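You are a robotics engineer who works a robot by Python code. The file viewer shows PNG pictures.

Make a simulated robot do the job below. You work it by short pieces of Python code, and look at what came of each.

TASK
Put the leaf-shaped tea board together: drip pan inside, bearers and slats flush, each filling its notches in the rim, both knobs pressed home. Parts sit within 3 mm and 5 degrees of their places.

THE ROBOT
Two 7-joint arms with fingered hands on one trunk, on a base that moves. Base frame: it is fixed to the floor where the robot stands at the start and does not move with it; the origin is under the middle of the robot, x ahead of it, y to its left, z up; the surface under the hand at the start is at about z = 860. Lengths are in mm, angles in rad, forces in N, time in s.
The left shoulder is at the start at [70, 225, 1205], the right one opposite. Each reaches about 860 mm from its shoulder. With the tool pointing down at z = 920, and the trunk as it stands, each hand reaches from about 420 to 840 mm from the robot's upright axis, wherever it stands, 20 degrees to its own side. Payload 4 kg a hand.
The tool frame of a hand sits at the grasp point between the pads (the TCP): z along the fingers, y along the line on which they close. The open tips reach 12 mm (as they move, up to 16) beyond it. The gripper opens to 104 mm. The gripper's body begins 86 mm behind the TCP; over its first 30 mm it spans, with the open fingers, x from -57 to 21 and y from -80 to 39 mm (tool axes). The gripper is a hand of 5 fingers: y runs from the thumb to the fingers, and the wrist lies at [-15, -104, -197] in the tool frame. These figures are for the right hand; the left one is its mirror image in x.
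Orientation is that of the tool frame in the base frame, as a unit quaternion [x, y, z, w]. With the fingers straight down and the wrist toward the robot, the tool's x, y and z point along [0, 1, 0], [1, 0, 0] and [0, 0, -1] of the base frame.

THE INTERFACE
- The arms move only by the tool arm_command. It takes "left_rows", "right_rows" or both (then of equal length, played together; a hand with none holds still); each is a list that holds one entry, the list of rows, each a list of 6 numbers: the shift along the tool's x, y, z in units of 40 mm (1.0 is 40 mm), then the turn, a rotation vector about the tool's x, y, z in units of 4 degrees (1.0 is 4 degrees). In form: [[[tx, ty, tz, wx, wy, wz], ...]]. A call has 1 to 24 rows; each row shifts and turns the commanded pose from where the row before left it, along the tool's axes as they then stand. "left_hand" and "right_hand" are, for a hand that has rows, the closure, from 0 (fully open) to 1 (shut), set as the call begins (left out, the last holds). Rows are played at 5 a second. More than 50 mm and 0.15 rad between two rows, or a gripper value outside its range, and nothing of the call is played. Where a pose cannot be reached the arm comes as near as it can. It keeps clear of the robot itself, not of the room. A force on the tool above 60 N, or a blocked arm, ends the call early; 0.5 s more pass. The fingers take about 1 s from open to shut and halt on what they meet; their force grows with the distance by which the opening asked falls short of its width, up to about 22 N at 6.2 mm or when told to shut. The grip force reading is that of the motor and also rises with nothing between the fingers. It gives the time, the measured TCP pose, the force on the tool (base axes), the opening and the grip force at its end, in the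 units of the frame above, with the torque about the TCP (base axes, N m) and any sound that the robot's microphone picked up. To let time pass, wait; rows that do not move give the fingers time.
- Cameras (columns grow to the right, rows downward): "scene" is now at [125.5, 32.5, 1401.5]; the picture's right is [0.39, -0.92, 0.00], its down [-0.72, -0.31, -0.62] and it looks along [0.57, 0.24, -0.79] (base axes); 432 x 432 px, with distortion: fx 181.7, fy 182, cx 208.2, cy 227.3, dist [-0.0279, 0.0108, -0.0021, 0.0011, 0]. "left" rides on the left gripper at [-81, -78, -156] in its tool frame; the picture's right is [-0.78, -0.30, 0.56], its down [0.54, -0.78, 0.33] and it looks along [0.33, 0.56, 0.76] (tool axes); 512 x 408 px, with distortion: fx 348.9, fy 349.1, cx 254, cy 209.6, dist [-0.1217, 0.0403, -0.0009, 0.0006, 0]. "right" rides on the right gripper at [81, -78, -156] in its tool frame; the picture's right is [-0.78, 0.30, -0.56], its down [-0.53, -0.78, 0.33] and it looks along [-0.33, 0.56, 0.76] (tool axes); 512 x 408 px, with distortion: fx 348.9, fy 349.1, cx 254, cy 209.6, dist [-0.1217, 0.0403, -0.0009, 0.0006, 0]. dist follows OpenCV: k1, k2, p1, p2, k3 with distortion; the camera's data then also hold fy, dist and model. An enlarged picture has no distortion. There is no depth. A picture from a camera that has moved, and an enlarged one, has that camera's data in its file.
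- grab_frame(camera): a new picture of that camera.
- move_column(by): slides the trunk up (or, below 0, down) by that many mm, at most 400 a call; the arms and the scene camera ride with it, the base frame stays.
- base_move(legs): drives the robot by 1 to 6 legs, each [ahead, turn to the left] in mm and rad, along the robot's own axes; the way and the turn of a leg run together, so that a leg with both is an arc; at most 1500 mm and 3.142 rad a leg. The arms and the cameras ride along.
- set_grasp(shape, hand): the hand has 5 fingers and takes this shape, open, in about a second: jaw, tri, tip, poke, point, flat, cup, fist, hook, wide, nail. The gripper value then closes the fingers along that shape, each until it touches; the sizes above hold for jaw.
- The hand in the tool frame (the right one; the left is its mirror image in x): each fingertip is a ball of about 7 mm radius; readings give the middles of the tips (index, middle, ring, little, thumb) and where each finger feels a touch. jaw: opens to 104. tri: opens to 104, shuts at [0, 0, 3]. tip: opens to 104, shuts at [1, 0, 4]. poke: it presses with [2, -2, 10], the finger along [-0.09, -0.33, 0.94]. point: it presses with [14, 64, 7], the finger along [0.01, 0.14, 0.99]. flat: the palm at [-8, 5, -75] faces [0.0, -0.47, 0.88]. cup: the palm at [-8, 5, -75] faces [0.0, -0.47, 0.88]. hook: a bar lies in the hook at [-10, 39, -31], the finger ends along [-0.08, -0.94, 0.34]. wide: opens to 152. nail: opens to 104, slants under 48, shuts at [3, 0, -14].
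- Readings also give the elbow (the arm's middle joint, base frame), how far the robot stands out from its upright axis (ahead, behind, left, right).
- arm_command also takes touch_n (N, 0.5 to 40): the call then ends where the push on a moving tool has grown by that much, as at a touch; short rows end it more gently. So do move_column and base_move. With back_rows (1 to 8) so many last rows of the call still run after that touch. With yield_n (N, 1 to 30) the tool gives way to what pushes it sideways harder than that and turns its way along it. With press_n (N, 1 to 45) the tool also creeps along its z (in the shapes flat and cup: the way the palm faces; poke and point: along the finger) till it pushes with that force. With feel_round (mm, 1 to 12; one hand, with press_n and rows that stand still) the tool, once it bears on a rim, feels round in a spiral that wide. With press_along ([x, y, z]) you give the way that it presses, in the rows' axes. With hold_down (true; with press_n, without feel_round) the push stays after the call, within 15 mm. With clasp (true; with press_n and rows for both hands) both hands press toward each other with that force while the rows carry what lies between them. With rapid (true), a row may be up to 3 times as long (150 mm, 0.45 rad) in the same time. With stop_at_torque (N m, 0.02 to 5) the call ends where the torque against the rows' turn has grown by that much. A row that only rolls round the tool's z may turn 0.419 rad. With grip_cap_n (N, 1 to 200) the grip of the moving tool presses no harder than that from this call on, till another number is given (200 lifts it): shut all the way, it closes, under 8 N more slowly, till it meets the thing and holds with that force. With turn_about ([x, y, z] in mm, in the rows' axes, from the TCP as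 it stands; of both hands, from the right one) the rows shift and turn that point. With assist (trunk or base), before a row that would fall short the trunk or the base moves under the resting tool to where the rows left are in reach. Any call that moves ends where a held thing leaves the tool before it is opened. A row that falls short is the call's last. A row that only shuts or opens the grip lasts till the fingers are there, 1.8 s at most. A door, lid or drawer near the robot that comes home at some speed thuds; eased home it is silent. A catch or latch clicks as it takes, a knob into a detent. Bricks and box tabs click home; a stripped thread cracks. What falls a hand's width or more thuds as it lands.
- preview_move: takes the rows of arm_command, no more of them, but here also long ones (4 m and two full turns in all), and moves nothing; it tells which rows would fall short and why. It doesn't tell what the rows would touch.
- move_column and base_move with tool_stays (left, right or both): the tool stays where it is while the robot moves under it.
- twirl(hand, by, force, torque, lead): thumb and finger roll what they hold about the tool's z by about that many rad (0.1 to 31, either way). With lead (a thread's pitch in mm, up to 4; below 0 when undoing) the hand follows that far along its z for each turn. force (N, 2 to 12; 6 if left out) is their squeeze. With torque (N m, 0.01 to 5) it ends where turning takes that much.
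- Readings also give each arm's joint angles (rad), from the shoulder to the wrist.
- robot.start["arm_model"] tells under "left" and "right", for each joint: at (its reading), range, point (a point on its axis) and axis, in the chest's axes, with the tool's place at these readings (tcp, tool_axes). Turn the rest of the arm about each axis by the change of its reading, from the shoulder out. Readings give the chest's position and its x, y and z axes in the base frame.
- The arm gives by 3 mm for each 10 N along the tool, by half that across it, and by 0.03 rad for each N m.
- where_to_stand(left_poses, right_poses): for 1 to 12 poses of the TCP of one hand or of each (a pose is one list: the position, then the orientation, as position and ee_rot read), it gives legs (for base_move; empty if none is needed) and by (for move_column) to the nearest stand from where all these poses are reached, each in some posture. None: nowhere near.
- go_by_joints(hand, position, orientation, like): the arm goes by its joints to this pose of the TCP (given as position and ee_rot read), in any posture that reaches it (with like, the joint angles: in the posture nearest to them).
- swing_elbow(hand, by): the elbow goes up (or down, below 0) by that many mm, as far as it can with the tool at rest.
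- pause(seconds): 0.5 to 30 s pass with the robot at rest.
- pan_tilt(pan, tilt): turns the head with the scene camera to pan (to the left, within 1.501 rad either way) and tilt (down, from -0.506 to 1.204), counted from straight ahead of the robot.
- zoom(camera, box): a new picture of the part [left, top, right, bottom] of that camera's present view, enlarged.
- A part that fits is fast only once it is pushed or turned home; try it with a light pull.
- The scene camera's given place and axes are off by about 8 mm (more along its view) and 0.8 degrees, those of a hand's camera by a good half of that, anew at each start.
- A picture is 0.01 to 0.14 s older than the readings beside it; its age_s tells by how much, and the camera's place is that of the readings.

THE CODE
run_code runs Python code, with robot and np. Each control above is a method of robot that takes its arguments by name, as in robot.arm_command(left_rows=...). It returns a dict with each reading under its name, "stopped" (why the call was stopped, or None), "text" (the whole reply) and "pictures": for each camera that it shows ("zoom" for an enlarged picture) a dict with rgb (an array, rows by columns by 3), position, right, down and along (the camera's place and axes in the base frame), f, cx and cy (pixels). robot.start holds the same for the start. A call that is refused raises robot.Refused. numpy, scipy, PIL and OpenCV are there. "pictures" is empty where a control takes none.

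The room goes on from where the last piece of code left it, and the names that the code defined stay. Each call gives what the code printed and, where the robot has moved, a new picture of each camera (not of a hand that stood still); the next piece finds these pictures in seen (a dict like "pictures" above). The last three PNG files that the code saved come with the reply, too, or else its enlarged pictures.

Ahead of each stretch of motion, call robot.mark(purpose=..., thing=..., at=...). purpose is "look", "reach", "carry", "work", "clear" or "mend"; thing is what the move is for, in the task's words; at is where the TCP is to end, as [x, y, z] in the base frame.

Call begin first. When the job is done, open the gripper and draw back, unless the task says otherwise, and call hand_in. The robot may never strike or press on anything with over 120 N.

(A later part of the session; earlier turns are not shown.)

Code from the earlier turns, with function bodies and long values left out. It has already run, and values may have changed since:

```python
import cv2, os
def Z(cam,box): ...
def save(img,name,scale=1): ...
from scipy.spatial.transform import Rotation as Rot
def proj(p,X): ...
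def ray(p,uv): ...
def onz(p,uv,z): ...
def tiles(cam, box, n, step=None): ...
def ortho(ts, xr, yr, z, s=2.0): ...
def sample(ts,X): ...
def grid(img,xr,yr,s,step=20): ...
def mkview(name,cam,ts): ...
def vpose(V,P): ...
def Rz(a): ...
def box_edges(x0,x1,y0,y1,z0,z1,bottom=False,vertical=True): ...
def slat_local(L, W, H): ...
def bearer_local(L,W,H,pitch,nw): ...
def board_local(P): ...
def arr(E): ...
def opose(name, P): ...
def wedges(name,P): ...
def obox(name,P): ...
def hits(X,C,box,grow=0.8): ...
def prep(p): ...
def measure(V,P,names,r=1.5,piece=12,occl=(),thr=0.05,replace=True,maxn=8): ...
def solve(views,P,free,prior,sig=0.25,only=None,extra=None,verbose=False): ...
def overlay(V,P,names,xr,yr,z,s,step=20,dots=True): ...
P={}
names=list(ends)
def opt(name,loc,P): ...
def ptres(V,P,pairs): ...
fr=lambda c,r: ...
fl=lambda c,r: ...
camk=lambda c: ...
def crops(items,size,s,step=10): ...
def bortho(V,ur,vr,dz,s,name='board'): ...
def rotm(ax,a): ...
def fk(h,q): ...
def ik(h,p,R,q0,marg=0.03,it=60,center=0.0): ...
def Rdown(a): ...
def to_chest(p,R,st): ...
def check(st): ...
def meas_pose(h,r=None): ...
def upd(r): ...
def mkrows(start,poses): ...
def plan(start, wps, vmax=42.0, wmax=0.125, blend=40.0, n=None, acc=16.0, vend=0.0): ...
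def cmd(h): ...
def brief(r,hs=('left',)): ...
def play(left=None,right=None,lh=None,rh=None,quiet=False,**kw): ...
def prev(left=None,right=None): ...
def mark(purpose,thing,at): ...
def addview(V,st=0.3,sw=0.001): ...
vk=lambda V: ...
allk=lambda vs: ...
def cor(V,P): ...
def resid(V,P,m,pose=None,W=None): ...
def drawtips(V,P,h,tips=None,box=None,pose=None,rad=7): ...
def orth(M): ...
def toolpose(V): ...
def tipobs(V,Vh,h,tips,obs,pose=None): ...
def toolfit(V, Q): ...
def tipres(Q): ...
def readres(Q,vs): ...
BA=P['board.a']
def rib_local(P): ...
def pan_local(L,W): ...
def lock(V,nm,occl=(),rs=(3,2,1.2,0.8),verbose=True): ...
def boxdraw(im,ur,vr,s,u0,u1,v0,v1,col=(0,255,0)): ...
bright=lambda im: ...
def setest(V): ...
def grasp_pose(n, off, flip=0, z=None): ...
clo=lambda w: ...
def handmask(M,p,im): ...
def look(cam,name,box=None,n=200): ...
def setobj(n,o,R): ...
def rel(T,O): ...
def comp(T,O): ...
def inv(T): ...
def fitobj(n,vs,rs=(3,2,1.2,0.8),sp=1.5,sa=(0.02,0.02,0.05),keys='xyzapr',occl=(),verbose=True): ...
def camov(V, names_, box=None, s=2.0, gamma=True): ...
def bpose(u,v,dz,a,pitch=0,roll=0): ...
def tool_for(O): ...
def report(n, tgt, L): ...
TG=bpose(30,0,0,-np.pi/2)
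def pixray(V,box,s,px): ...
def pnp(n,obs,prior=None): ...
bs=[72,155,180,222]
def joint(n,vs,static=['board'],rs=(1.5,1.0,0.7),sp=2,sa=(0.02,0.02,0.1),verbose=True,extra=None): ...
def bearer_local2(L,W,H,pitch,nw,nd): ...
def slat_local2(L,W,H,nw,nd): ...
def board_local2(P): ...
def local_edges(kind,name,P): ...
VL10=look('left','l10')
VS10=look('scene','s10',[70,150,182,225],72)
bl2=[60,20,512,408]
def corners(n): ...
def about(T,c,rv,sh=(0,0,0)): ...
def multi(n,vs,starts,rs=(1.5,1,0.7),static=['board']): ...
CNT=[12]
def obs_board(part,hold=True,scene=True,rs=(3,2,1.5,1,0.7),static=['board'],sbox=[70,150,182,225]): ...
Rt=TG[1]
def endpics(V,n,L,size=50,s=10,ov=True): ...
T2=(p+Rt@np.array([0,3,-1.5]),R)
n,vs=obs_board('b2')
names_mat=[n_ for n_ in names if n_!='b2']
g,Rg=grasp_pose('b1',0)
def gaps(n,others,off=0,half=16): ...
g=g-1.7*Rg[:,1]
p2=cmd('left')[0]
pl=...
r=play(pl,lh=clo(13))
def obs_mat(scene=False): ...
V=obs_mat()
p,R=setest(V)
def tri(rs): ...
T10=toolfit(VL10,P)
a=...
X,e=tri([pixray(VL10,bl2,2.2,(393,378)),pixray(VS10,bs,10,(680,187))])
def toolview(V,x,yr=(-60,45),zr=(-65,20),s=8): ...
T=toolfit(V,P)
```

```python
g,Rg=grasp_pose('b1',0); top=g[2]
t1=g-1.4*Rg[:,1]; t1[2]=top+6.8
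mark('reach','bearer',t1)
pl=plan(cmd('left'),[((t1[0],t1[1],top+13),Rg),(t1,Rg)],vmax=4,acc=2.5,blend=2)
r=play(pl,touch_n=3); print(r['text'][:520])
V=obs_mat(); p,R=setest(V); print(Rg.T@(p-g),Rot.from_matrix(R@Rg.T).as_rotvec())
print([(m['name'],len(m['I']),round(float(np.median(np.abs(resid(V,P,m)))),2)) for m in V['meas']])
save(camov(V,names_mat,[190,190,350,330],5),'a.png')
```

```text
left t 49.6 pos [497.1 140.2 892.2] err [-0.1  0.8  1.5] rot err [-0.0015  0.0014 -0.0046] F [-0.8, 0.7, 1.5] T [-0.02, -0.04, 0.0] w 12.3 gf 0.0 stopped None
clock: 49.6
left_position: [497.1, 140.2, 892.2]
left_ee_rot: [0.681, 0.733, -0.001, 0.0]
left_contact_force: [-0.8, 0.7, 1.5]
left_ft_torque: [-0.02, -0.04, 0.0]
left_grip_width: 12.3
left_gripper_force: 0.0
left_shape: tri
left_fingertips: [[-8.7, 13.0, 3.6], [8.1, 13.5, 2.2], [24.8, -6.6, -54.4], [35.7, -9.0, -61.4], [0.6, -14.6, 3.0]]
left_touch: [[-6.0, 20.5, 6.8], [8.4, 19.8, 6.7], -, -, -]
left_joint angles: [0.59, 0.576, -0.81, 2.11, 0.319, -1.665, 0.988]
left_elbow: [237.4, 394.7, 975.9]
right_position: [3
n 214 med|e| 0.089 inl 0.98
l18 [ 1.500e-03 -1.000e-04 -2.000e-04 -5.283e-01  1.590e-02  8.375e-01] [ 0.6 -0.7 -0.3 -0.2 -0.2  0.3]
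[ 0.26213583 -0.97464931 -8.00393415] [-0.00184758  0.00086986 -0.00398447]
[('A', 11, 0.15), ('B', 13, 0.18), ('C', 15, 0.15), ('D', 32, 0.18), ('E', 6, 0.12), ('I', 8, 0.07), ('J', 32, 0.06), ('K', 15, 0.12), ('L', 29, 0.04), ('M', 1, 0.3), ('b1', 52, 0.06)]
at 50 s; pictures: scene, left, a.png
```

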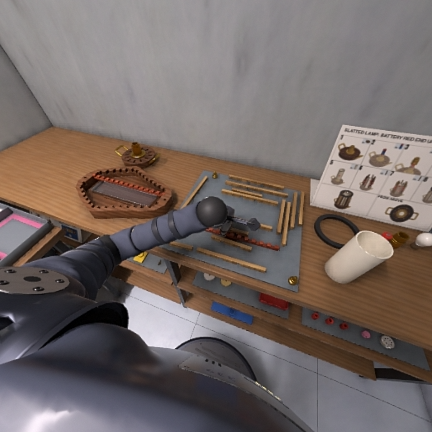

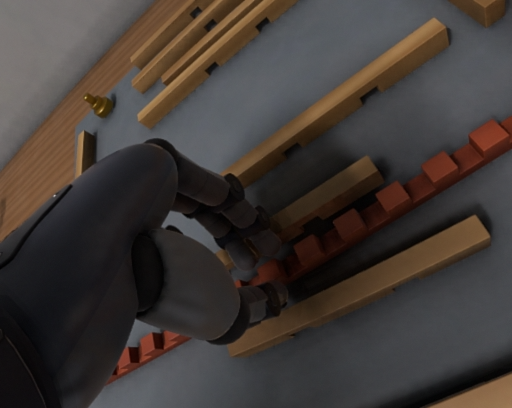

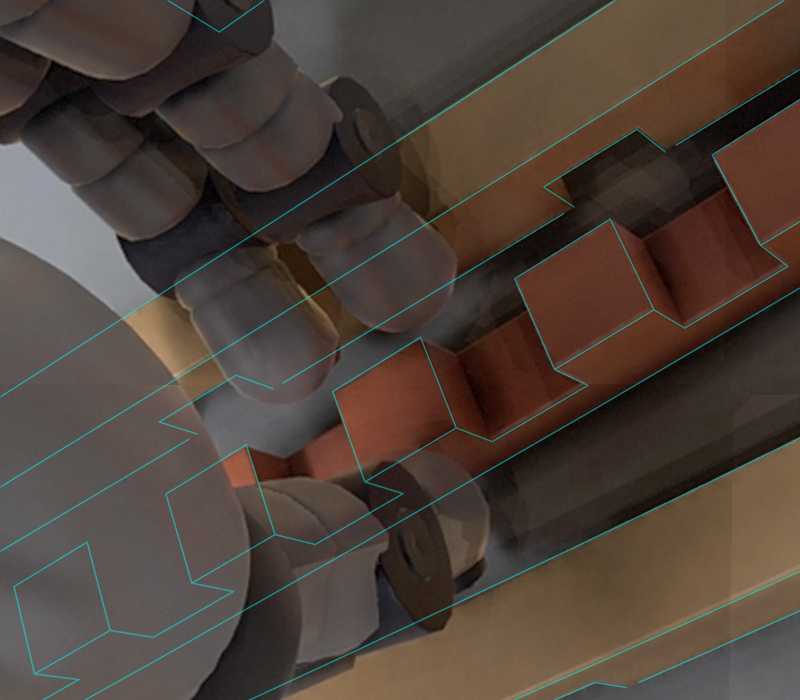

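```python
p,R=cmd('left')
mark('reach','bearer',p)
r=play([(p,R)]*2,lh=clo(28)); print(r['text'][:520])
def refit(V,ms,rs=(8,5,3,1.5,0.8),verbose=True):
    for m in ms:
        base={k:P[m+'.'+k] for k in 'xya'}; best=None; o,Ro=opose(m,P)
        for dy in np.arange(-12,12.1,3):
            P[m+'.x'],P[m+'.y']=(o+dy*Ro[:,1])[:2]; P[m+'.a']=base['a']
            ks=[m+'.'+k for k in 'xya']; pr={k:(P[k],5 if k[-1]!='a' else 0.06) for k in ks}
            for r_ in (3,1.8,1.0,0.7):
                for W in V: measure(W,P,[m],r=r_,piece=8,maxn=16,occl=[x for x in names_mat if x!=m])
                if not any(q['name']==m for W in V for q in W['meas']): break
                solve(V,P,ks,pr,sig=max(0.15,0.15*r_),only=[m])
            e=np.concatenate([np.zeros(0)]+[resid(W,P,q) for W in V for q in W['meas'] if q['name']==m]); sc=float(np.exp(-(e/0.2)**2).sum())
            if best is None or sc>best[0]: best=(sc,len(e),{k:P[k] for k in ks})
        P.update(best[2])
        if verbose: print(m,'score %.1f/%d'%best[:2],'moved',np.round(Ro.T@(opose(m,P)[0]-o),2)[:2],round(P[m+'.a']-base['a'],4))
i=CNT[0];CNT[0]+=1
V=look('left','l%d'%i); lock(V,[m for m in names_mat if m not in 'KL'],occl=names_mat)
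refit([V],['K','L']); p,R=setest(V); print(Rg.T@(p-g),gaps('b1',names_mat))
save(camov(V,names_mat,[150,100,512,400],2.8),'a.png')
```

```text
left t 50.7 pos [498.6 139.5 892.4] err [ 1.  -0.2  0.5] rot err [-0.0011  0.0018 -0.0006] F [0.7, 0.6, 0.1] T [0.04, -0.01, 0.01] w 27.7 gf 0.1 stopped None
clock: 50.7
left_position: [498.6, 139.5, 892.4]
left_ee_rot: [0.681, 0.733, -0.002, 0.0]
left_contact_force: [0.7, 0.6, 0.1]
left_mean force: [-0.12, -0.05, 0.57]
left_ft_torque: [0.04, -0.01, 0.01]
left_grip_width: 27.7
left_gripper_force: 0.1
left_shape: tri
left_fingertips: [[-9.4, 21.7, 4.4], [9.4, 22.0, 4.0], [24.8, -6.6, -54.4], [35.7, -9.0, -61.4], [0.4, -22.1, 3.4]]
left_joint angles: [0.59, 0.576, -0.81, 2.108, 0.321, -1.663, 0.988]
left_elbow: [237.4, 394.7, 975.9]
right_position: [384.8, -301.6, 1163.8]
n 169 med|e| 0.094 inl 0.98
l19 [ 7.000e-04 -1.900e-03 -1.000e-04 -2.326e-01 -1.434e-01 -3.083e-01] [-1.   0.3 -1.4  0.3 -0.3  0.2]
K score 22.2/27 moved [-0.56 13.34] -0.061
L score 48.3/51 moved [ 0.07 -3.76] 0.0671
[ 0.31504247 -0.78516645 -7.33772505] [('K', 25.6, [-76.0, 79.0]), ('L', -23.3, [-41.0, 103.0])]
at 51 s; pictures: scene, left, a.png
```

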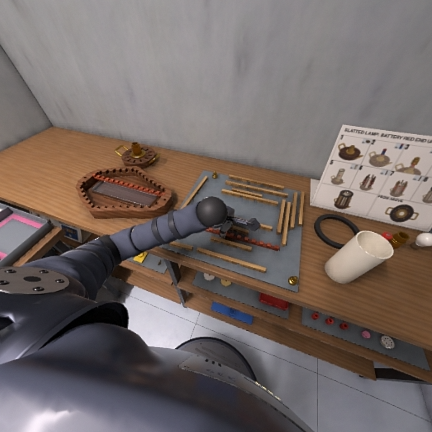

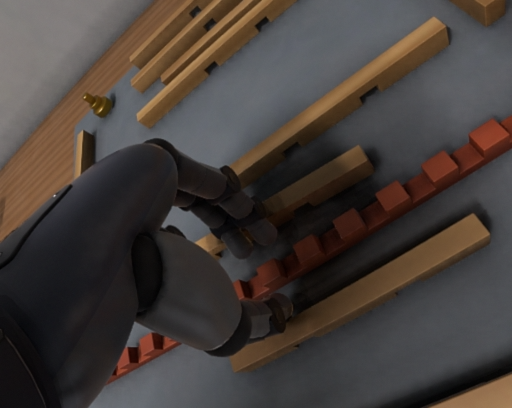

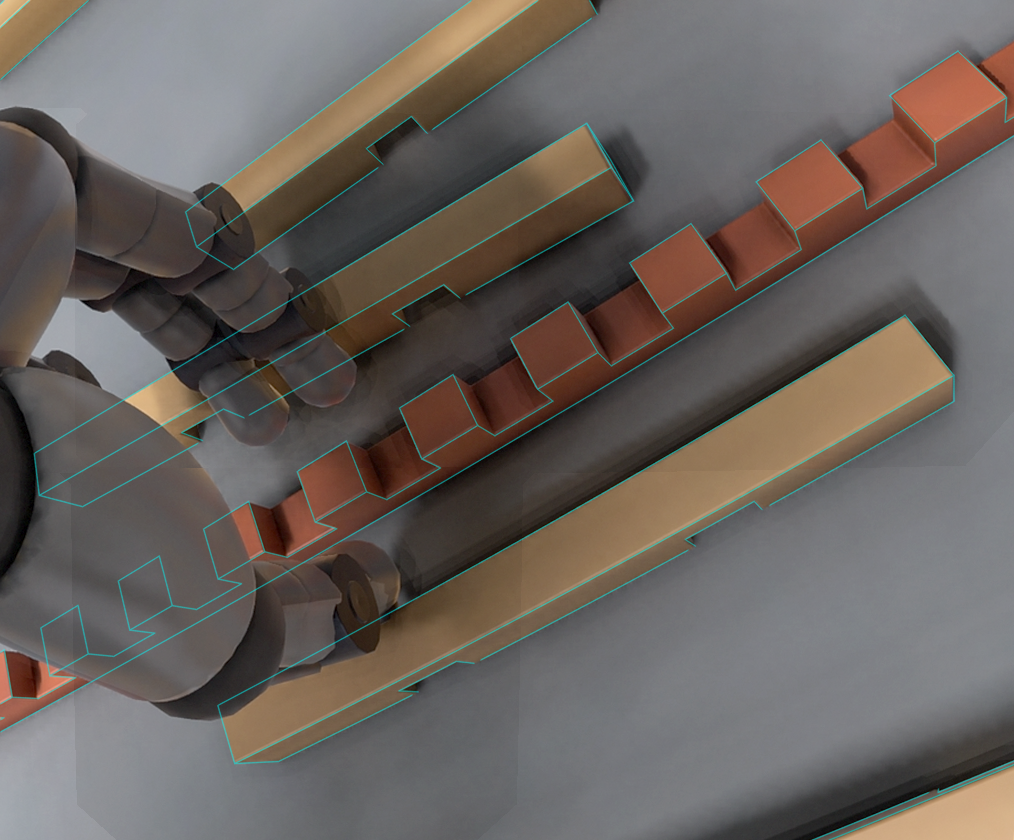

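```python
t2=g.copy(); t2[2]=top-1.2
mark('reach','bearer',t2)
r=play(plan(cmd('left'),[(t2,Rg)],vmax=4,acc=3),lh=clo(18),touch_n=3); print(r['text'][:420])
if not r['stopped']:
    r=play([(t2,Rg)]*3,lh=1.0,grip_cap_n=8); print(r['text'][:560])
    i=CNT[0];CNT[0]+=1
    V=look('left','l%d'%i); lock(V,[m for m in names_mat if m!='b1'],occl=names_mat)
    n='b1@%d'%i; setobj(n,*opose('b1',P)); fitobj(n,[V],rs=(2,1.2,0.8))
    HOLD=rel(toolfit(V,P),opose(n,P)); print(np.round(HOLD[0],2),np.round(Rot.from_matrix(rel((0*g,Rg),(0*g,opose('b1',P)[1]))[1].T@HOLD[1]).as_euler('ZYX'),4))
    save(camov(V,[n],[190,150,512,350],3),'a.png')
```

```text
left t 52.0 pos [497.6 139.3 883.4] err [-1.  -0.2  0.7] rot err [-0.0015  0.0014  0.0025] F [-0.4, 0.7, -0.3] T [0.03, 0.01, 0.0] w 18.2 gf 0.1 stopped None
clock: 52.0
left_position: [497.6, 139.3, 883.4]
left_ee_rot: [0.678, 0.735, -0.001, 0.0]
left_contact_force: [-0.4, 0.7, -0.3]
left_ft_torque: [0.03, 0.01, 0.0]
left_grip_width: 18.2
left_gripper_force: 0.1
left_shape: tri
left_fingertips: [[-7.7, 16.7, 4.3], [9.6, 15.5, 3.7], [25.6, -7.3, -56.2], [35.7, -9.0, -61.4], [0.2, -18.0, 3.6]]
left_joint angles: [0.576, 0.574, -0.817, 2.096, 0.3, -1.648, 0.997]
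left_elbow:
left t 53.8 pos [497.5 139.7 884.7] err [-1.1  0.2  2. ] rot err [-0.0029  0.0027  0.0025] F [1.3, 0.9, 1.4] T [-0.02, 0.0, 0.02] w 7.2 gf 5.1 stopped None
clock: 53.8
left_position: [497.5, 139.7, 884.7]
left_ee_rot: [0.678, 0.735, -0.002, 0.0]
left_contact_force: [1.3, 0.9, 1.4]
left_mean force: [0.32, 0.13, 0.69]
left_ft_torque: [-0.02, 0.0, 0.02]
left_grip_width: 7.2
left_gripper_force: 5.1
left_shape: tri
left_fingertips: [[-8.2, 7.9, 2.6], [9.3, 11.6, 3.6], [24.4, -7.0, -62.5], [35.8, -6.7, -69.5], [0.4, -10.1, 2.5]]
left_touch: [[-7.8, 8.0, 5.8], [6.5, 6.7, 3.2], -, -, [0.4, -4.6, 2.9]]
left_joint angles: [0.578, 0.572, -0.815, 2.096, 0.302, -1.649, 0.997]
left_elbow: [238.0, 390.0, 970.5]
right_posi
n 154 med|e| 0.104 inl 0.95
l20 [ 9.000e-04  2.000e-04 -2.000e-04  1.250e-01 -7.234e-01 -2.989e-01] [ 1.3 -0.6 -0.5 -0.1 -0.6  0.8]
n 35 med|e| 0.141 inl 0.80
b1@20 [('x', 499.05, 0.22), ('y', 139.37, 0.14), ('z', 884.48, 0.4), ('a', -1.4967, 0.0024), ('p', -0.0048, 0.0042), ('r', -0.042, 0.0221)]
[ 0.08  0.51 -0.16] [-0.0081 -0.0018 -0.0402]
at 54 s; pictures: scene, left, a.png
```

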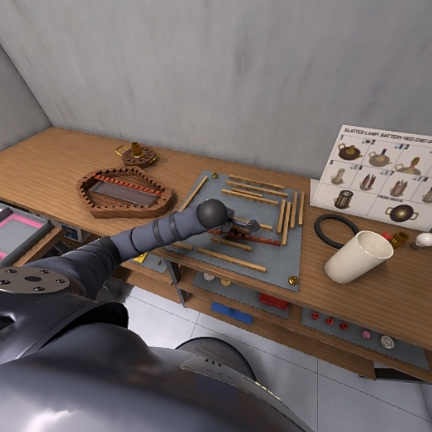

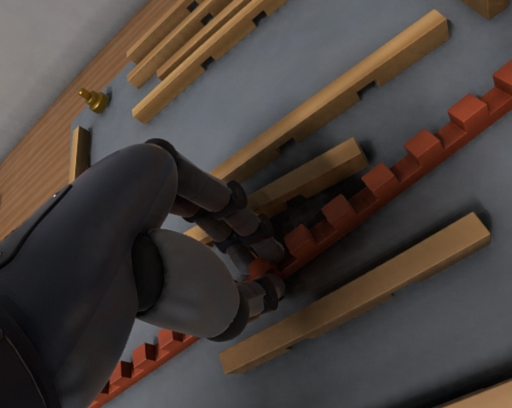

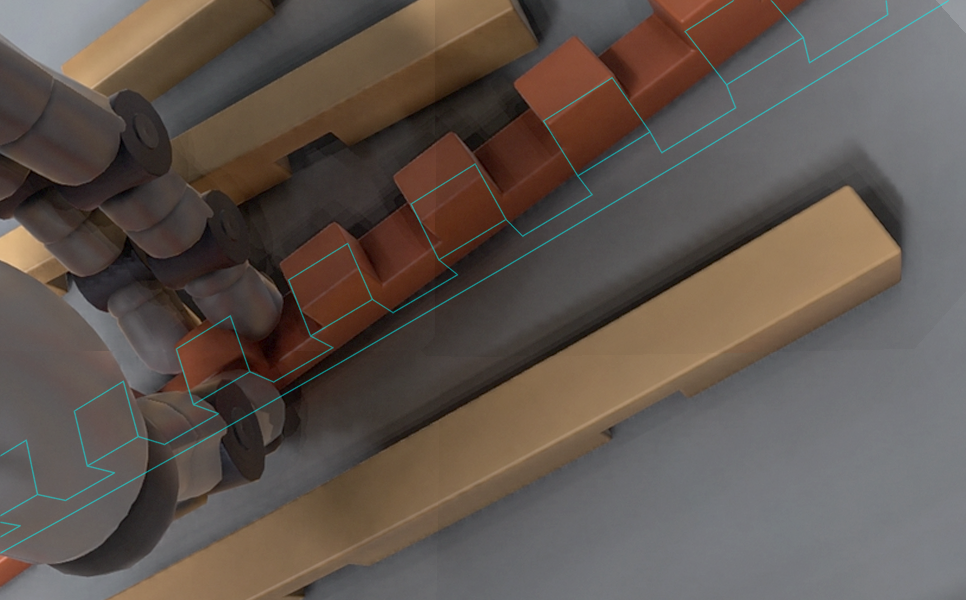

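```python
VS=look('scene','s%d'%i,[150,170,315,300],72); lock(VS,[m for m in names_mat if m!='b1'],occl=names_mat)
setobj(n,*opose('b1',P))
others=[m for m in names_mat if m!='b1']
def multi2(n,vs,starts,rs=(3,2,1.2,0.8),sp=2,sa=(0.03,0.02,0.1)):
    base=dict(P); O=opose(n,P); best=None; c=toolfit(vs[0],P)[0]
    for (dy,dp,dr,dx) in starts:
        P.update(base); Q=Rot.from_rotvec(O[1]@np.array([dr,dp,dy])).as_matrix()
        setobj(n,c+Q@(O[0]-c)+O[1][:,0]*dx,Q@O[1]); fitobj(n,vs,rs=rs,sp=sp,sa=sa,verbose=False)
        e=np.concatenate([resid(V,P,m) for V in vs for m in V['meas'] if m['name']==n]); sc=float(np.exp(-(e/0.2)**2).sum())
        if best is None or sc>best[0]: best=(sc,dict(P),len(e))
    P.update(best[1]); print('score',round(best[0],1),best[2]); return fitobj(n,vs,rs=(0.8,0.6),sp=sp,sa=sa)
multi2(n,[V,VS],[(a,0,0,0) for a in (0.07,0.09,0.11,0.13,0.15)])
HOLD=rel(toolfit(V,P),opose(n,P)); print(np.round(HOLD[0],2)); print([np.round(opt(n,(s,0,-15.3),P),1) for s in (-190,190)],P['matz'])
save(camov(V,[n],[190,40,512,350],3),'a.png'); save(camov(VS,[n],[165,190,305,280],7),'b.png')
```

```text
n 507 med|e| 0.090 inl 0.94
s20 [-0.000e+00 -0.000e+00 -1.000e-04  9.980e-02 -5.400e-03  3.901e-01] []
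score 134.1 215
n 211 med|e| 0.088 inl 0.89
b1@20 [('x', 501.33, 0.1), ('y', 139.38, 0.07), ('z', 884.47, 0.16), ('a', -1.3889, 0.0009), ('p', 0.0016, 0.0016), ('r', -0.1626, 0.0068)]
[-0.1   2.78 -0.16]
[array([464.5, 325.8, 869.7]), array([533.3, -47.9, 869.1])] 868.5958457416879
at 54 s; pictures: a.png, b.png
```

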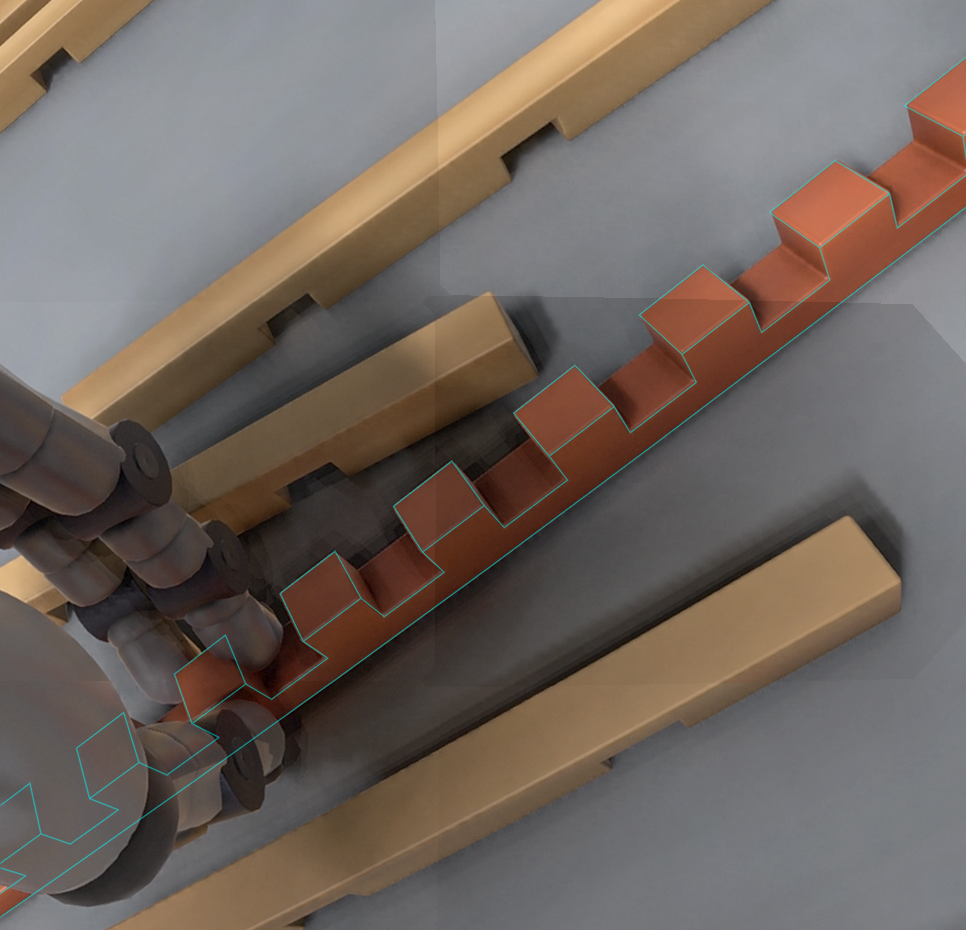

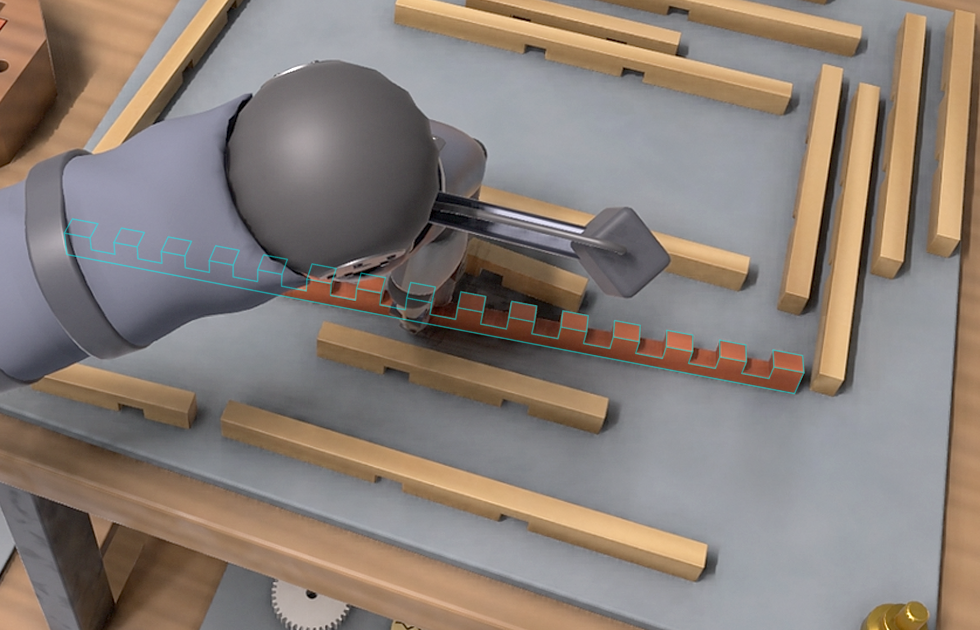

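```python
p,R=setest(V)
mark('mend','bearer',p+[0,0,20])
r=play([(p,R)]*2,lh=clo(22))
a_new=P[n+'.a']; c_new=opt(n,(0,0,-15.3),P)
Rn=Rdown(a_new+np.pi/2)
r=play(plan(cmd('left'),[(p+[0,0,12],R),((c_new[0],c_new[1],905),Rn)],vmax=12,wmax=0.06,acc=6,blend=5))
r=upd(robot.set_grasp(shape='tip',hand='left')); print(r['text'][:520])
P['b1.x'],P['b1.y'],P['b1.a']=c_new[0],c_new[1],a_new
i=CNT[0];CNT[0]+=1
V=look('left','l%d'%i); lock(V,others,occl=names_mat); VS=look('scene','s%d'%i,[150,170,315,300],72); lock(VS,others,occl=names_mat)
refit([V,VS],['b1','K','L','F']); p,R=setest(V); g,Rg=grasp_pose('b1',0); print(Rg.T@(p-g),Rot.from_matrix(R@Rg.T).as_rotvec(),gaps('b1',names_mat))
save(camov(V,['b1','K','L'],[60,40,512,408],2.2),'a.png')
```

```text
left t 55.2 pos [499.5 139.2 883.1] err [ 1.  -0.  -1.2] rot err [ 0.0002  0.0011 -0.0015] F [0.3, -0.1, 0.1] T [-0.01, -0.01, 0.0] w 21.8 gf 0.1 stopped None
left t 56.7 pos [498.4 139.1 904.3] err [-0.5  0.1 -0.7] rot err [-0.0008 -0.0072  0.0007] F [0.7, 0.2, 0.2] T [0.02, 0.04, -0.04] w 21.8 gf 0.0 stopped None
clock: 57.6
left_position: [498.5, 138.9, 904.3]
left_ee_rot: [0.64, 0.769, 0.002, 0.003]
left_contact_force: [-0.1, -0.1, -0.5]
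left_ft_torque: [0.0, 0.02, 0.03]
left_grip_width: 98.9
left_gripper_force: 0.0
left_shape: tip
left_fingertips: [[-0.5, 59.0, 2.5], [8.8, -4.0, -46.3], [24.3, -6.7, -55.9], [36.1, -8.1, -61.7], [-0.1, -57.7, 2.5]]
left_joint angles: [0.611, 0.529, -0.805, 2.115, 0.269, -1.773, 1.061]
left_elbow: [247.3, 377.2, 974.2]
right_position: [384.8, -301.6, 1163.7]
right_ee_rot: [0.707, 0.707, -0
n 174 med|e| 0.090 inl 0.95
l21 [ 1.500e-03 -1.000e-03 -2.000e-04  1.200e-02 -2.305e-01 -5.648e-01] [ 0.4  0.1 -0.   0.2  0.3 -0.4]
n 512 med|e| 0.088 inl 0.95
s21 [-1.000e-04 -0.000e+00 -1.000e-04  3.730e-02 -8.150e-02  3.383e-01] []
b1 score 141.3/210 moved [-0.62 -0.39] 0.0002
K score 45.4/65 moved [0.13 6.47] -0.0458
L score 78.6/103 moved [-0.   -0.03] 0.001
F score 57.6/70 moved [-0.06 -0.03] -0.0003
[ -0.57642943   0.33625198 -20.35010767] [-0.00039045 -0.00657278 -0.00045894] [('K', 33.2, [-69.0, 82.0]), ('L', -23.3, [-44.0, 99.0])]
at 58 s; pictures: scene, left, a.png
```

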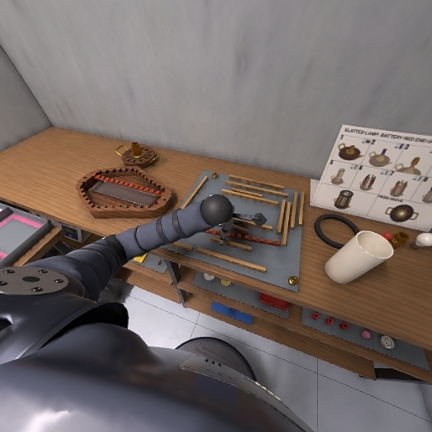

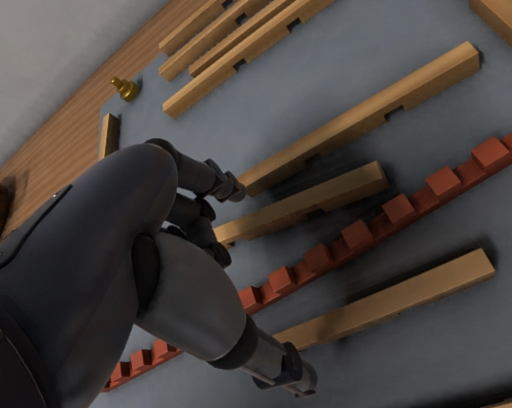

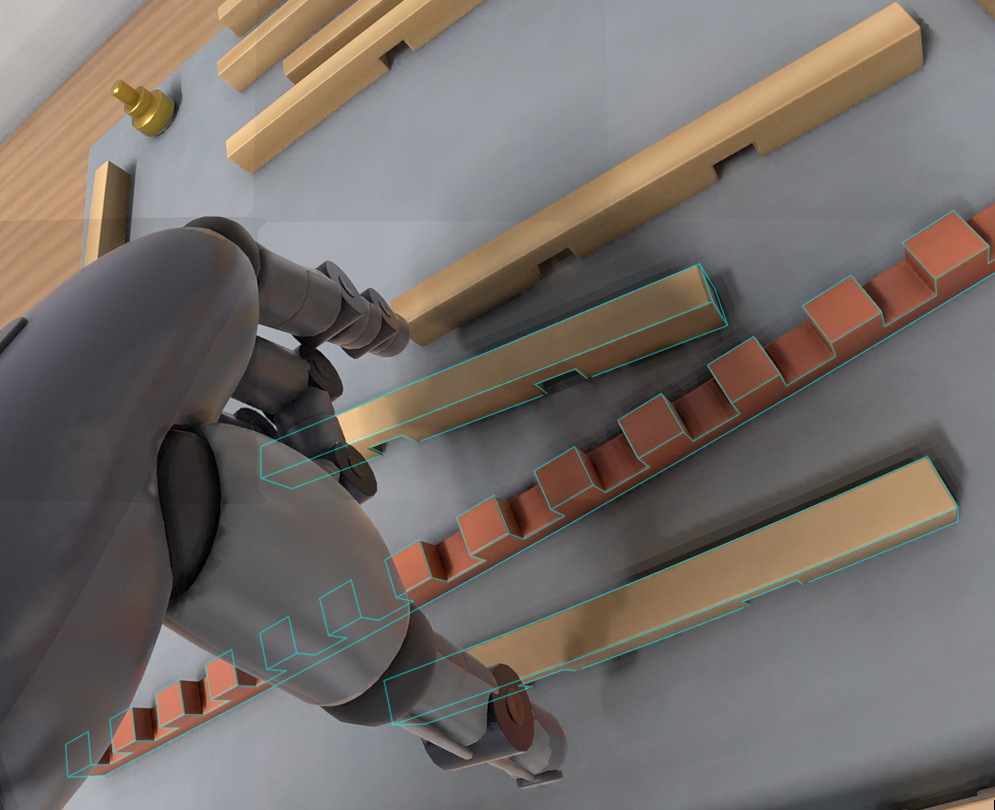

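```python
t2=g.copy(); t2[2]=top-3.2
mark('reach','bearer',t2)
p,R=cmd('left')
pl=[(np.array([t2[0],t2[1],z]),Rg) for z in (903.8,903,902,900.5,897,893,889,885.5,883,881.5,t2[2])]
r=play(pl,lh=clo(18),touch_n=3); print(r['text'][:420])
if not r['stopped']:
    r=play([(t2,Rg)]*3,lh=1.0,grip_cap_n=10); print(r['text'][:560])
    i=CNT[0];CNT[0]+=1
    V=look('left','l%d'%i); lock(V,others,occl=names_mat)
    n='b1@%d'%i; setobj(n,*opose('b1',P)); multi2(n,[V],[(a,0,0,0) for a in (-0.04,-0.02,0,0.02,0.04)])
    HOLD=rel(toolfit(V,P),opose(n,P)); print(np.round(HOLD[0],2),np.round(Rot.from_matrix(rel((0*g,Rg),(0*g,opose('b1',P)[1]))[1].T@HOLD[1]).as_euler('ZYX'),4))
    save(camov(V,[n],[190,100,512,350],3),'a.png')
```

```text
left t 60.0 pos [497.6 138.5 882.4] err [-0.8 -1.   1.7] rot err [ 0.0067  0.0049 -0.0024] F [0.0, -0.4, 1.7] T [-0.01, 0.02, 0.03] w 17.2 gf 0.1 stopped None
clock: 60.0
left_position: [497.6, 138.5, 882.4]
left_ee_rot: [0.641, 0.768, 0.001, -0.004]
left_contact_force: [0.0, -0.4, 1.7]
left_ft_torque: [-0.01, 0.02, 0.03]
left_grip_width: 17.2
left_gripper_force: 0.1
left_shape: tip
left_fingertips: [[-0.8, 15.8, 4.2], [8.7, -4.6, -48.5], [24.6, -7.3, -54.6], [36.6, -7.7, -62.4], [-0.5, -17.3, 3.3]]
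left_touch: [-, -, -, -, [-4.3, -19.8, 11.8]]
left_joint angles: [0.574, 0
left t 61.1 pos [497.7 138.4 882.7] err [-0.7 -1.1  2. ] rot err [ 0.0054  0.0033 -0.0008] F [0.4, 0.2, 2.7] T [0.01, -0.04, -0.01] w 7.1 gf 9.9 stopped None
clock: 61.1
left_position: [497.7, 138.4, 882.7]
left_ee_rot: [0.64, 0.768, 0.001, -0.003]
left_contact_force: [0.4, 0.2, 2.7]
left_mean force: [0.9, 0.11, 2.74]
left_ft_torque: [0.01, -0.04, -0.01]
left_grip_width: 7.1
left_gripper_force: 9.9
left_shape: tip
left_fingertips: [[-0.6, 11.2, 3.2], [8.8, -4.0, -50.8], [24.9, -7.2, -59.3], [35.3, -7.7, -64.0], [-0.2, -11.0, 3.0]]
left_touch: [[-0.9, 7.7, 6.3], -, -, -, [0.8, -5.7, 2.8]]
left_joint angles: [0.574, 0.532, -0.824, 2.08, 0.239, -1.721, 1.065]
left_elbow: [242.0, 379.1, 967.9]
right_position: [38
n 148 med|e| 0.090 inl 0.94
l22 [ 0.0012  0.0005 -0.0006 -0.1534 -0.2925 -0.2689] [ 1.5  0.5 -1.6 -0.2  0.3  0.4]
score 53.8 65
n 65 med|e| 0.034 inl 0.97
b1@22 [('x', 499.98, 0.16), ('y', 139.82, 0.11), ('z', 884.66, 0.37), ('a', -1.4312, 0.0019), ('p', -0.0001, 0.0045), ('r', -0.0376, 0.0093)]
[ 0.84  1.24 -3.24] [-0.0425 -0.0056 -0.0345]
at 61 s; pictures: scene, left, a.png
```

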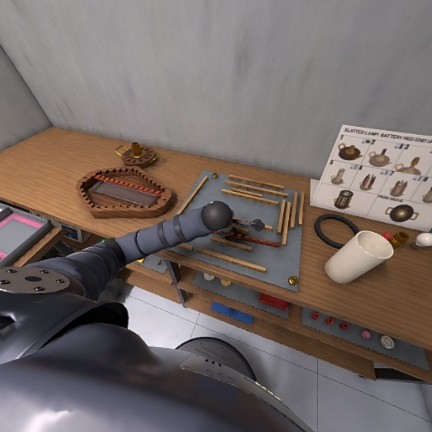

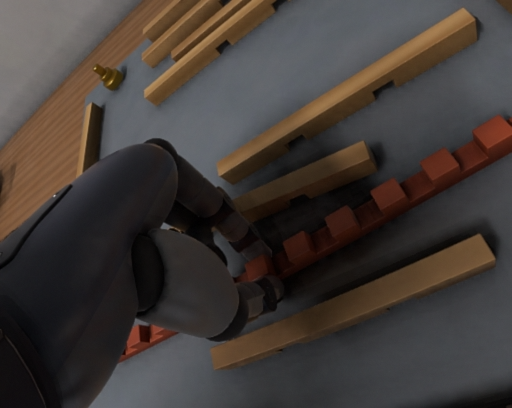

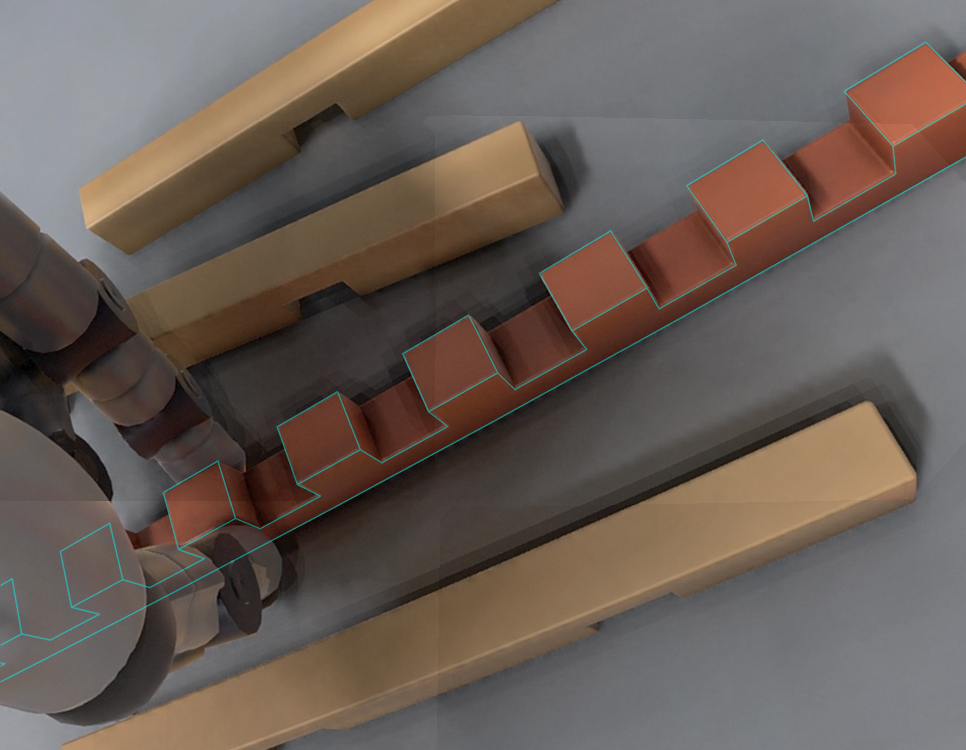

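```python
p,R=setest(V); H0=HOLD
mark('carry','bearer',p+[0,0,45])
r=play(plan(cmd('left'),[(p+[0,0,45],R)],vmax=14,acc=4)); print(r['text'][:520])
i=CNT[0];CNT[0]+=1
V=look('left','l%d'%i); lock(V,others,occl=names_mat)
n='b1@%d'%i; setobj(n,*comp(toolfit(V,P),HOLD)); multi2(n,[V],[(a,b,0,0) for a in (-0.02,0,0.02) for b in (-0.02,0,0.02)])
HOLD=rel(toolfit(V,P),opose(n,P)); print(np.round(HOLD[0],2),np.round(Rot.from_matrix(H0[1].T@HOLD[1]).as_euler('ZYX'),4))
save(camov(V,[n],[100,80,512,400],2.4),'a.png')
```

```text
left t 62.8 pos [497.8 138.3 925.3] err [-1.1 -0.5 -1.1] rot err [-0.0012  0.0008 -0.0007] F [-0.5, 0.4, -1.7] T [0.03, 0.02, 0.01] w 6.7 gf 10.0 stopped None
clock: 62.8
left_position: [497.8, 138.3, 925.3]
left_ee_rot: [0.64, 0.768, 0.0, -0.003]
left_contact_force: [-0.5, 0.4, -1.7]
left_ft_torque: [0.03, 0.02, 0.01]
left_grip_width: 6.7
left_gripper_force: 10.0
left_shape: tip
left_fingertips: [[-0.6, 11.2, 3.2], [9.6, -2.2, -58.3], [25.3, -5.4, -65.7], [36.8, -5.4, -69.8], [-0.2, -11.0, 3.0]]
left_touch: [[-1.0, 6.2, 3.7], -, -, -, [0.4, -5.9, 2.6]]
left_joint angles: [0.66, 0.52, -0.787, 2.131, 0.316, -1.84, 1.052]
left_elbow: [259.2, 375.6, 980.2]
right_position: [
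n 203 med|e| 0.075 inl 0.96
l23 [ 0.0011 -0.0011  0.0005 -0.2358 -0.3198  0.296 ] [ 0.7  1.2 -0.1  0.2 -0.2  0.3]
score 51.9 71
n 70 med|e| 0.079 inl 0.97
b1@23 [('x', 499.41, 0.14), ('y', 139.94, 0.12), ('z', 928.13, 0.26), ('a', -1.4092, 0.0014), ('p', -0.0007, 0.003), ('r', -0.0242, 0.0101)]
[ 0.49  1.16 -2.88] [ 0.0221 -0.0008  0.014 ]
at 63 s; pictures: scene, left, a.png
```

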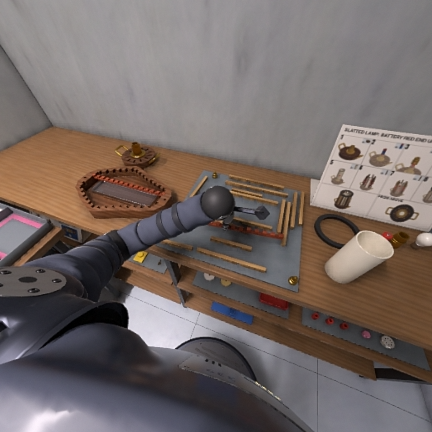

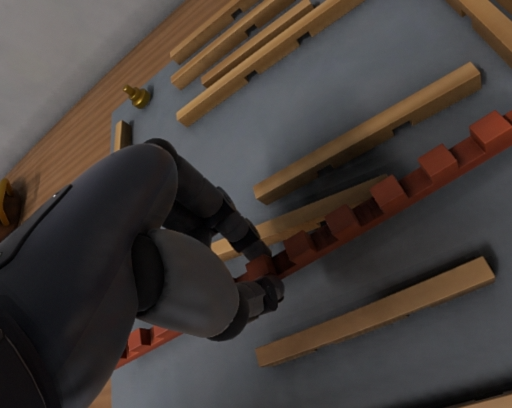

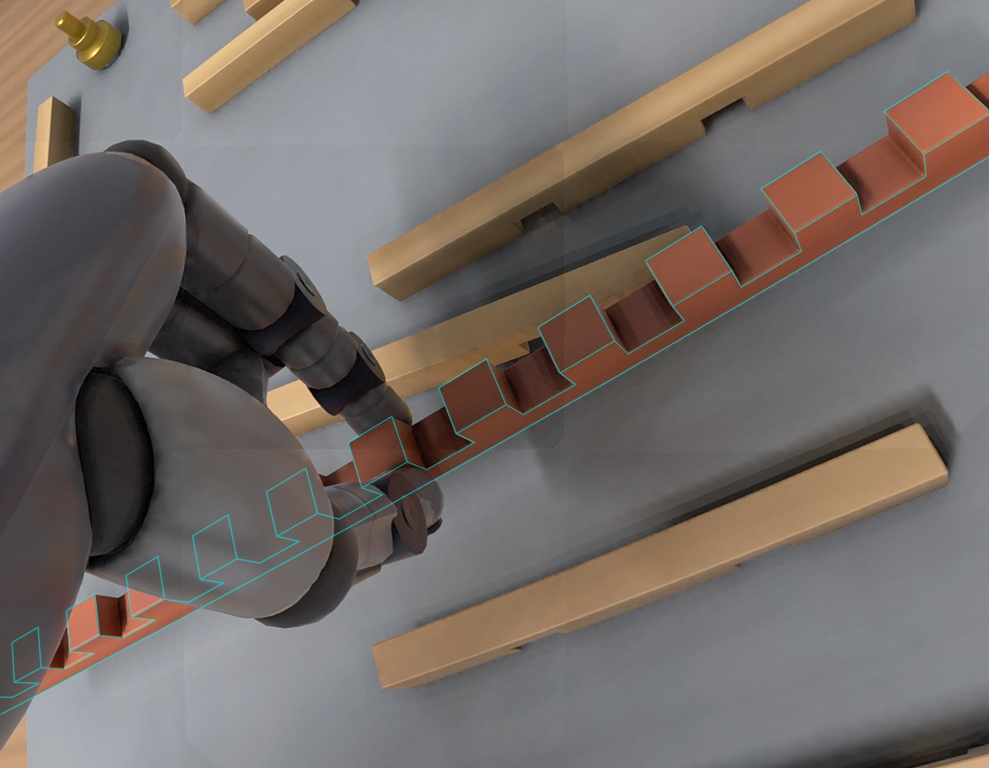

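```python
p,R=setest(V)
TG=bpose(-30,0,0,-np.pi/2); Rt=TG[1]
T=tool_for(bpose(-30+1.0,-0.5,P['H']+7.5,-np.pi/2)); print(T[0],Rot.from_matrix(T[1]@Rdown(BA).T).as_rotvec())
mark('carry','bearer',T[0])
pl=plan(cmd('left'),[(p+[0,30,22],R),((T[0][0],T[0][1]-30,p[2]+22),T[1]),T],vmax=34,acc=7,blend=30)
prev(pl)
r=play(pl); print(r['text'][:480]); H0=HOLD
n,vs=obs_board('b1',static=['board','b2@f']); report(n,TG,380)
multi(n,vs,[(a,b,0) for a in (-0.012,0,0.012) for b in (-0.012,0,0.012)],static=['board','b2@f']); report(n,TG,380)
HOLD=rel(toolfit(vs[0],P),opose(n,P)); print(np.round(HOLD[0],2),np.round(Rot.from_matrix(H0[1].T@HOLD[1]).as_euler('ZYX'),4))
save(endpics(vs[1],n,380),'a.png'); save(camov(vs[1],[n],bs,10),'b.png')
```

```text
[498.44056515 612.19716709 925.70237249] [ 0.00643911 -0.02039521  0.02037153]
every row is in reach
left fingertips at the last pose, as now bent (base frame): [[510.0, 612.0, 922.0], [495.0, 621.0, 984.0], [491.0, 637.0, 991.0], [489.0, 649.0, 996.0], [488.0, 612.0, 922.0]]
left t 66.9 pos [497.9 612.4 924.8] err [-0.5  0.2 -0.9] rot err [-0.0003  0.0036 -0.0038] F [0.4, -0.7, -1.0] T [0.0, -0.02, 0.01] w 6.5 gf 9.8 stopped None
clock: 66.9
left_position: [497.9, 612.4, 924.8]
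left_ee_rot: [0.682, 0.731, 0.008, 0.004]
left_contact_force: [0.4, -0.7, -1.0]
left_ft_torque: [0.0, -0.02, 0.01]
left_grip_width: 6.5
left_gripper_force: 9.8
left_shape: tip
left_fingertips: [[-0.6, 11.2, 3.2], [9.6, -2.2, -58.3], [25.3, -5.4, -65.7], [36.8, -5.4, -69.8], [-1.2, -10.6, 3.9]]
left_touch: [[-0.5, 6.7, 4.0], -, -, -, [-1.4, -5.2, 3.0]]
left_joint angles: [-0.04, 1.388, 0.01, 1.408, 1.463, -0.85, -0.12]
left_elbo
n 581 med|e| 0.101 inl 0.91
b1@24 [('x', 501.33, 0.12), ('y', 612.56, 0.12), ('z', 928.37, 0.14), ('a', -1.5154, 0.0007), ('p', 0.0027, 0.0008), ('r', -0.0185, 0.0099)] [('l24', 'b1@24', 60, 0.16), ('l24', 'board', 47, 0.07), ('l24', 'b2@f', 83, 0.06), ('s24', 'b1@24', 110, 0.19), ('s24', 'board', 128, 0.08), ('s24', 'b2@f', 153, 0.11)]
 -x end (along, across, bottom height) [0.75 2.01 7.77]  +x end [0.74 3.04 6.76]  yaw,pitch,roll [ 0.0027  0.0027 -0.0185]
score 121.3 241
n 658 med|e| 0.107 inl 0.92
b1@24 [('x', 500.83, 0.1), ('y', 612.53, 0.1), ('z', 928.34, 0.12), ('a', -1.4873, 0.0006), ('p', 0.0029, 0.0007), ('r', 0.0035, 0.0074)] [('l24', 'b1@24', 75, 0.17), ('l24', 'board', 47, 0.06), ('l24', 'b2@f', 83, 0.08), ('s24', 'b1@24', 165, 0.16), ('s24', 'board', 134, 0.07), ('s24', 'b2@f', 154, 0.12)]
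 -x end (along, across, bottom height) [ 0.84 -3.47  7.79]  +x end [0.66 8.2  6.68]  yaw,pitch,roll [0.0307 0.0029 0.0035]
[ 0.22  1.75 -2.63] [ 0.0331 -0.      0.006 ]
at 67 s; pictures: scene, left, a.png, b.png
```

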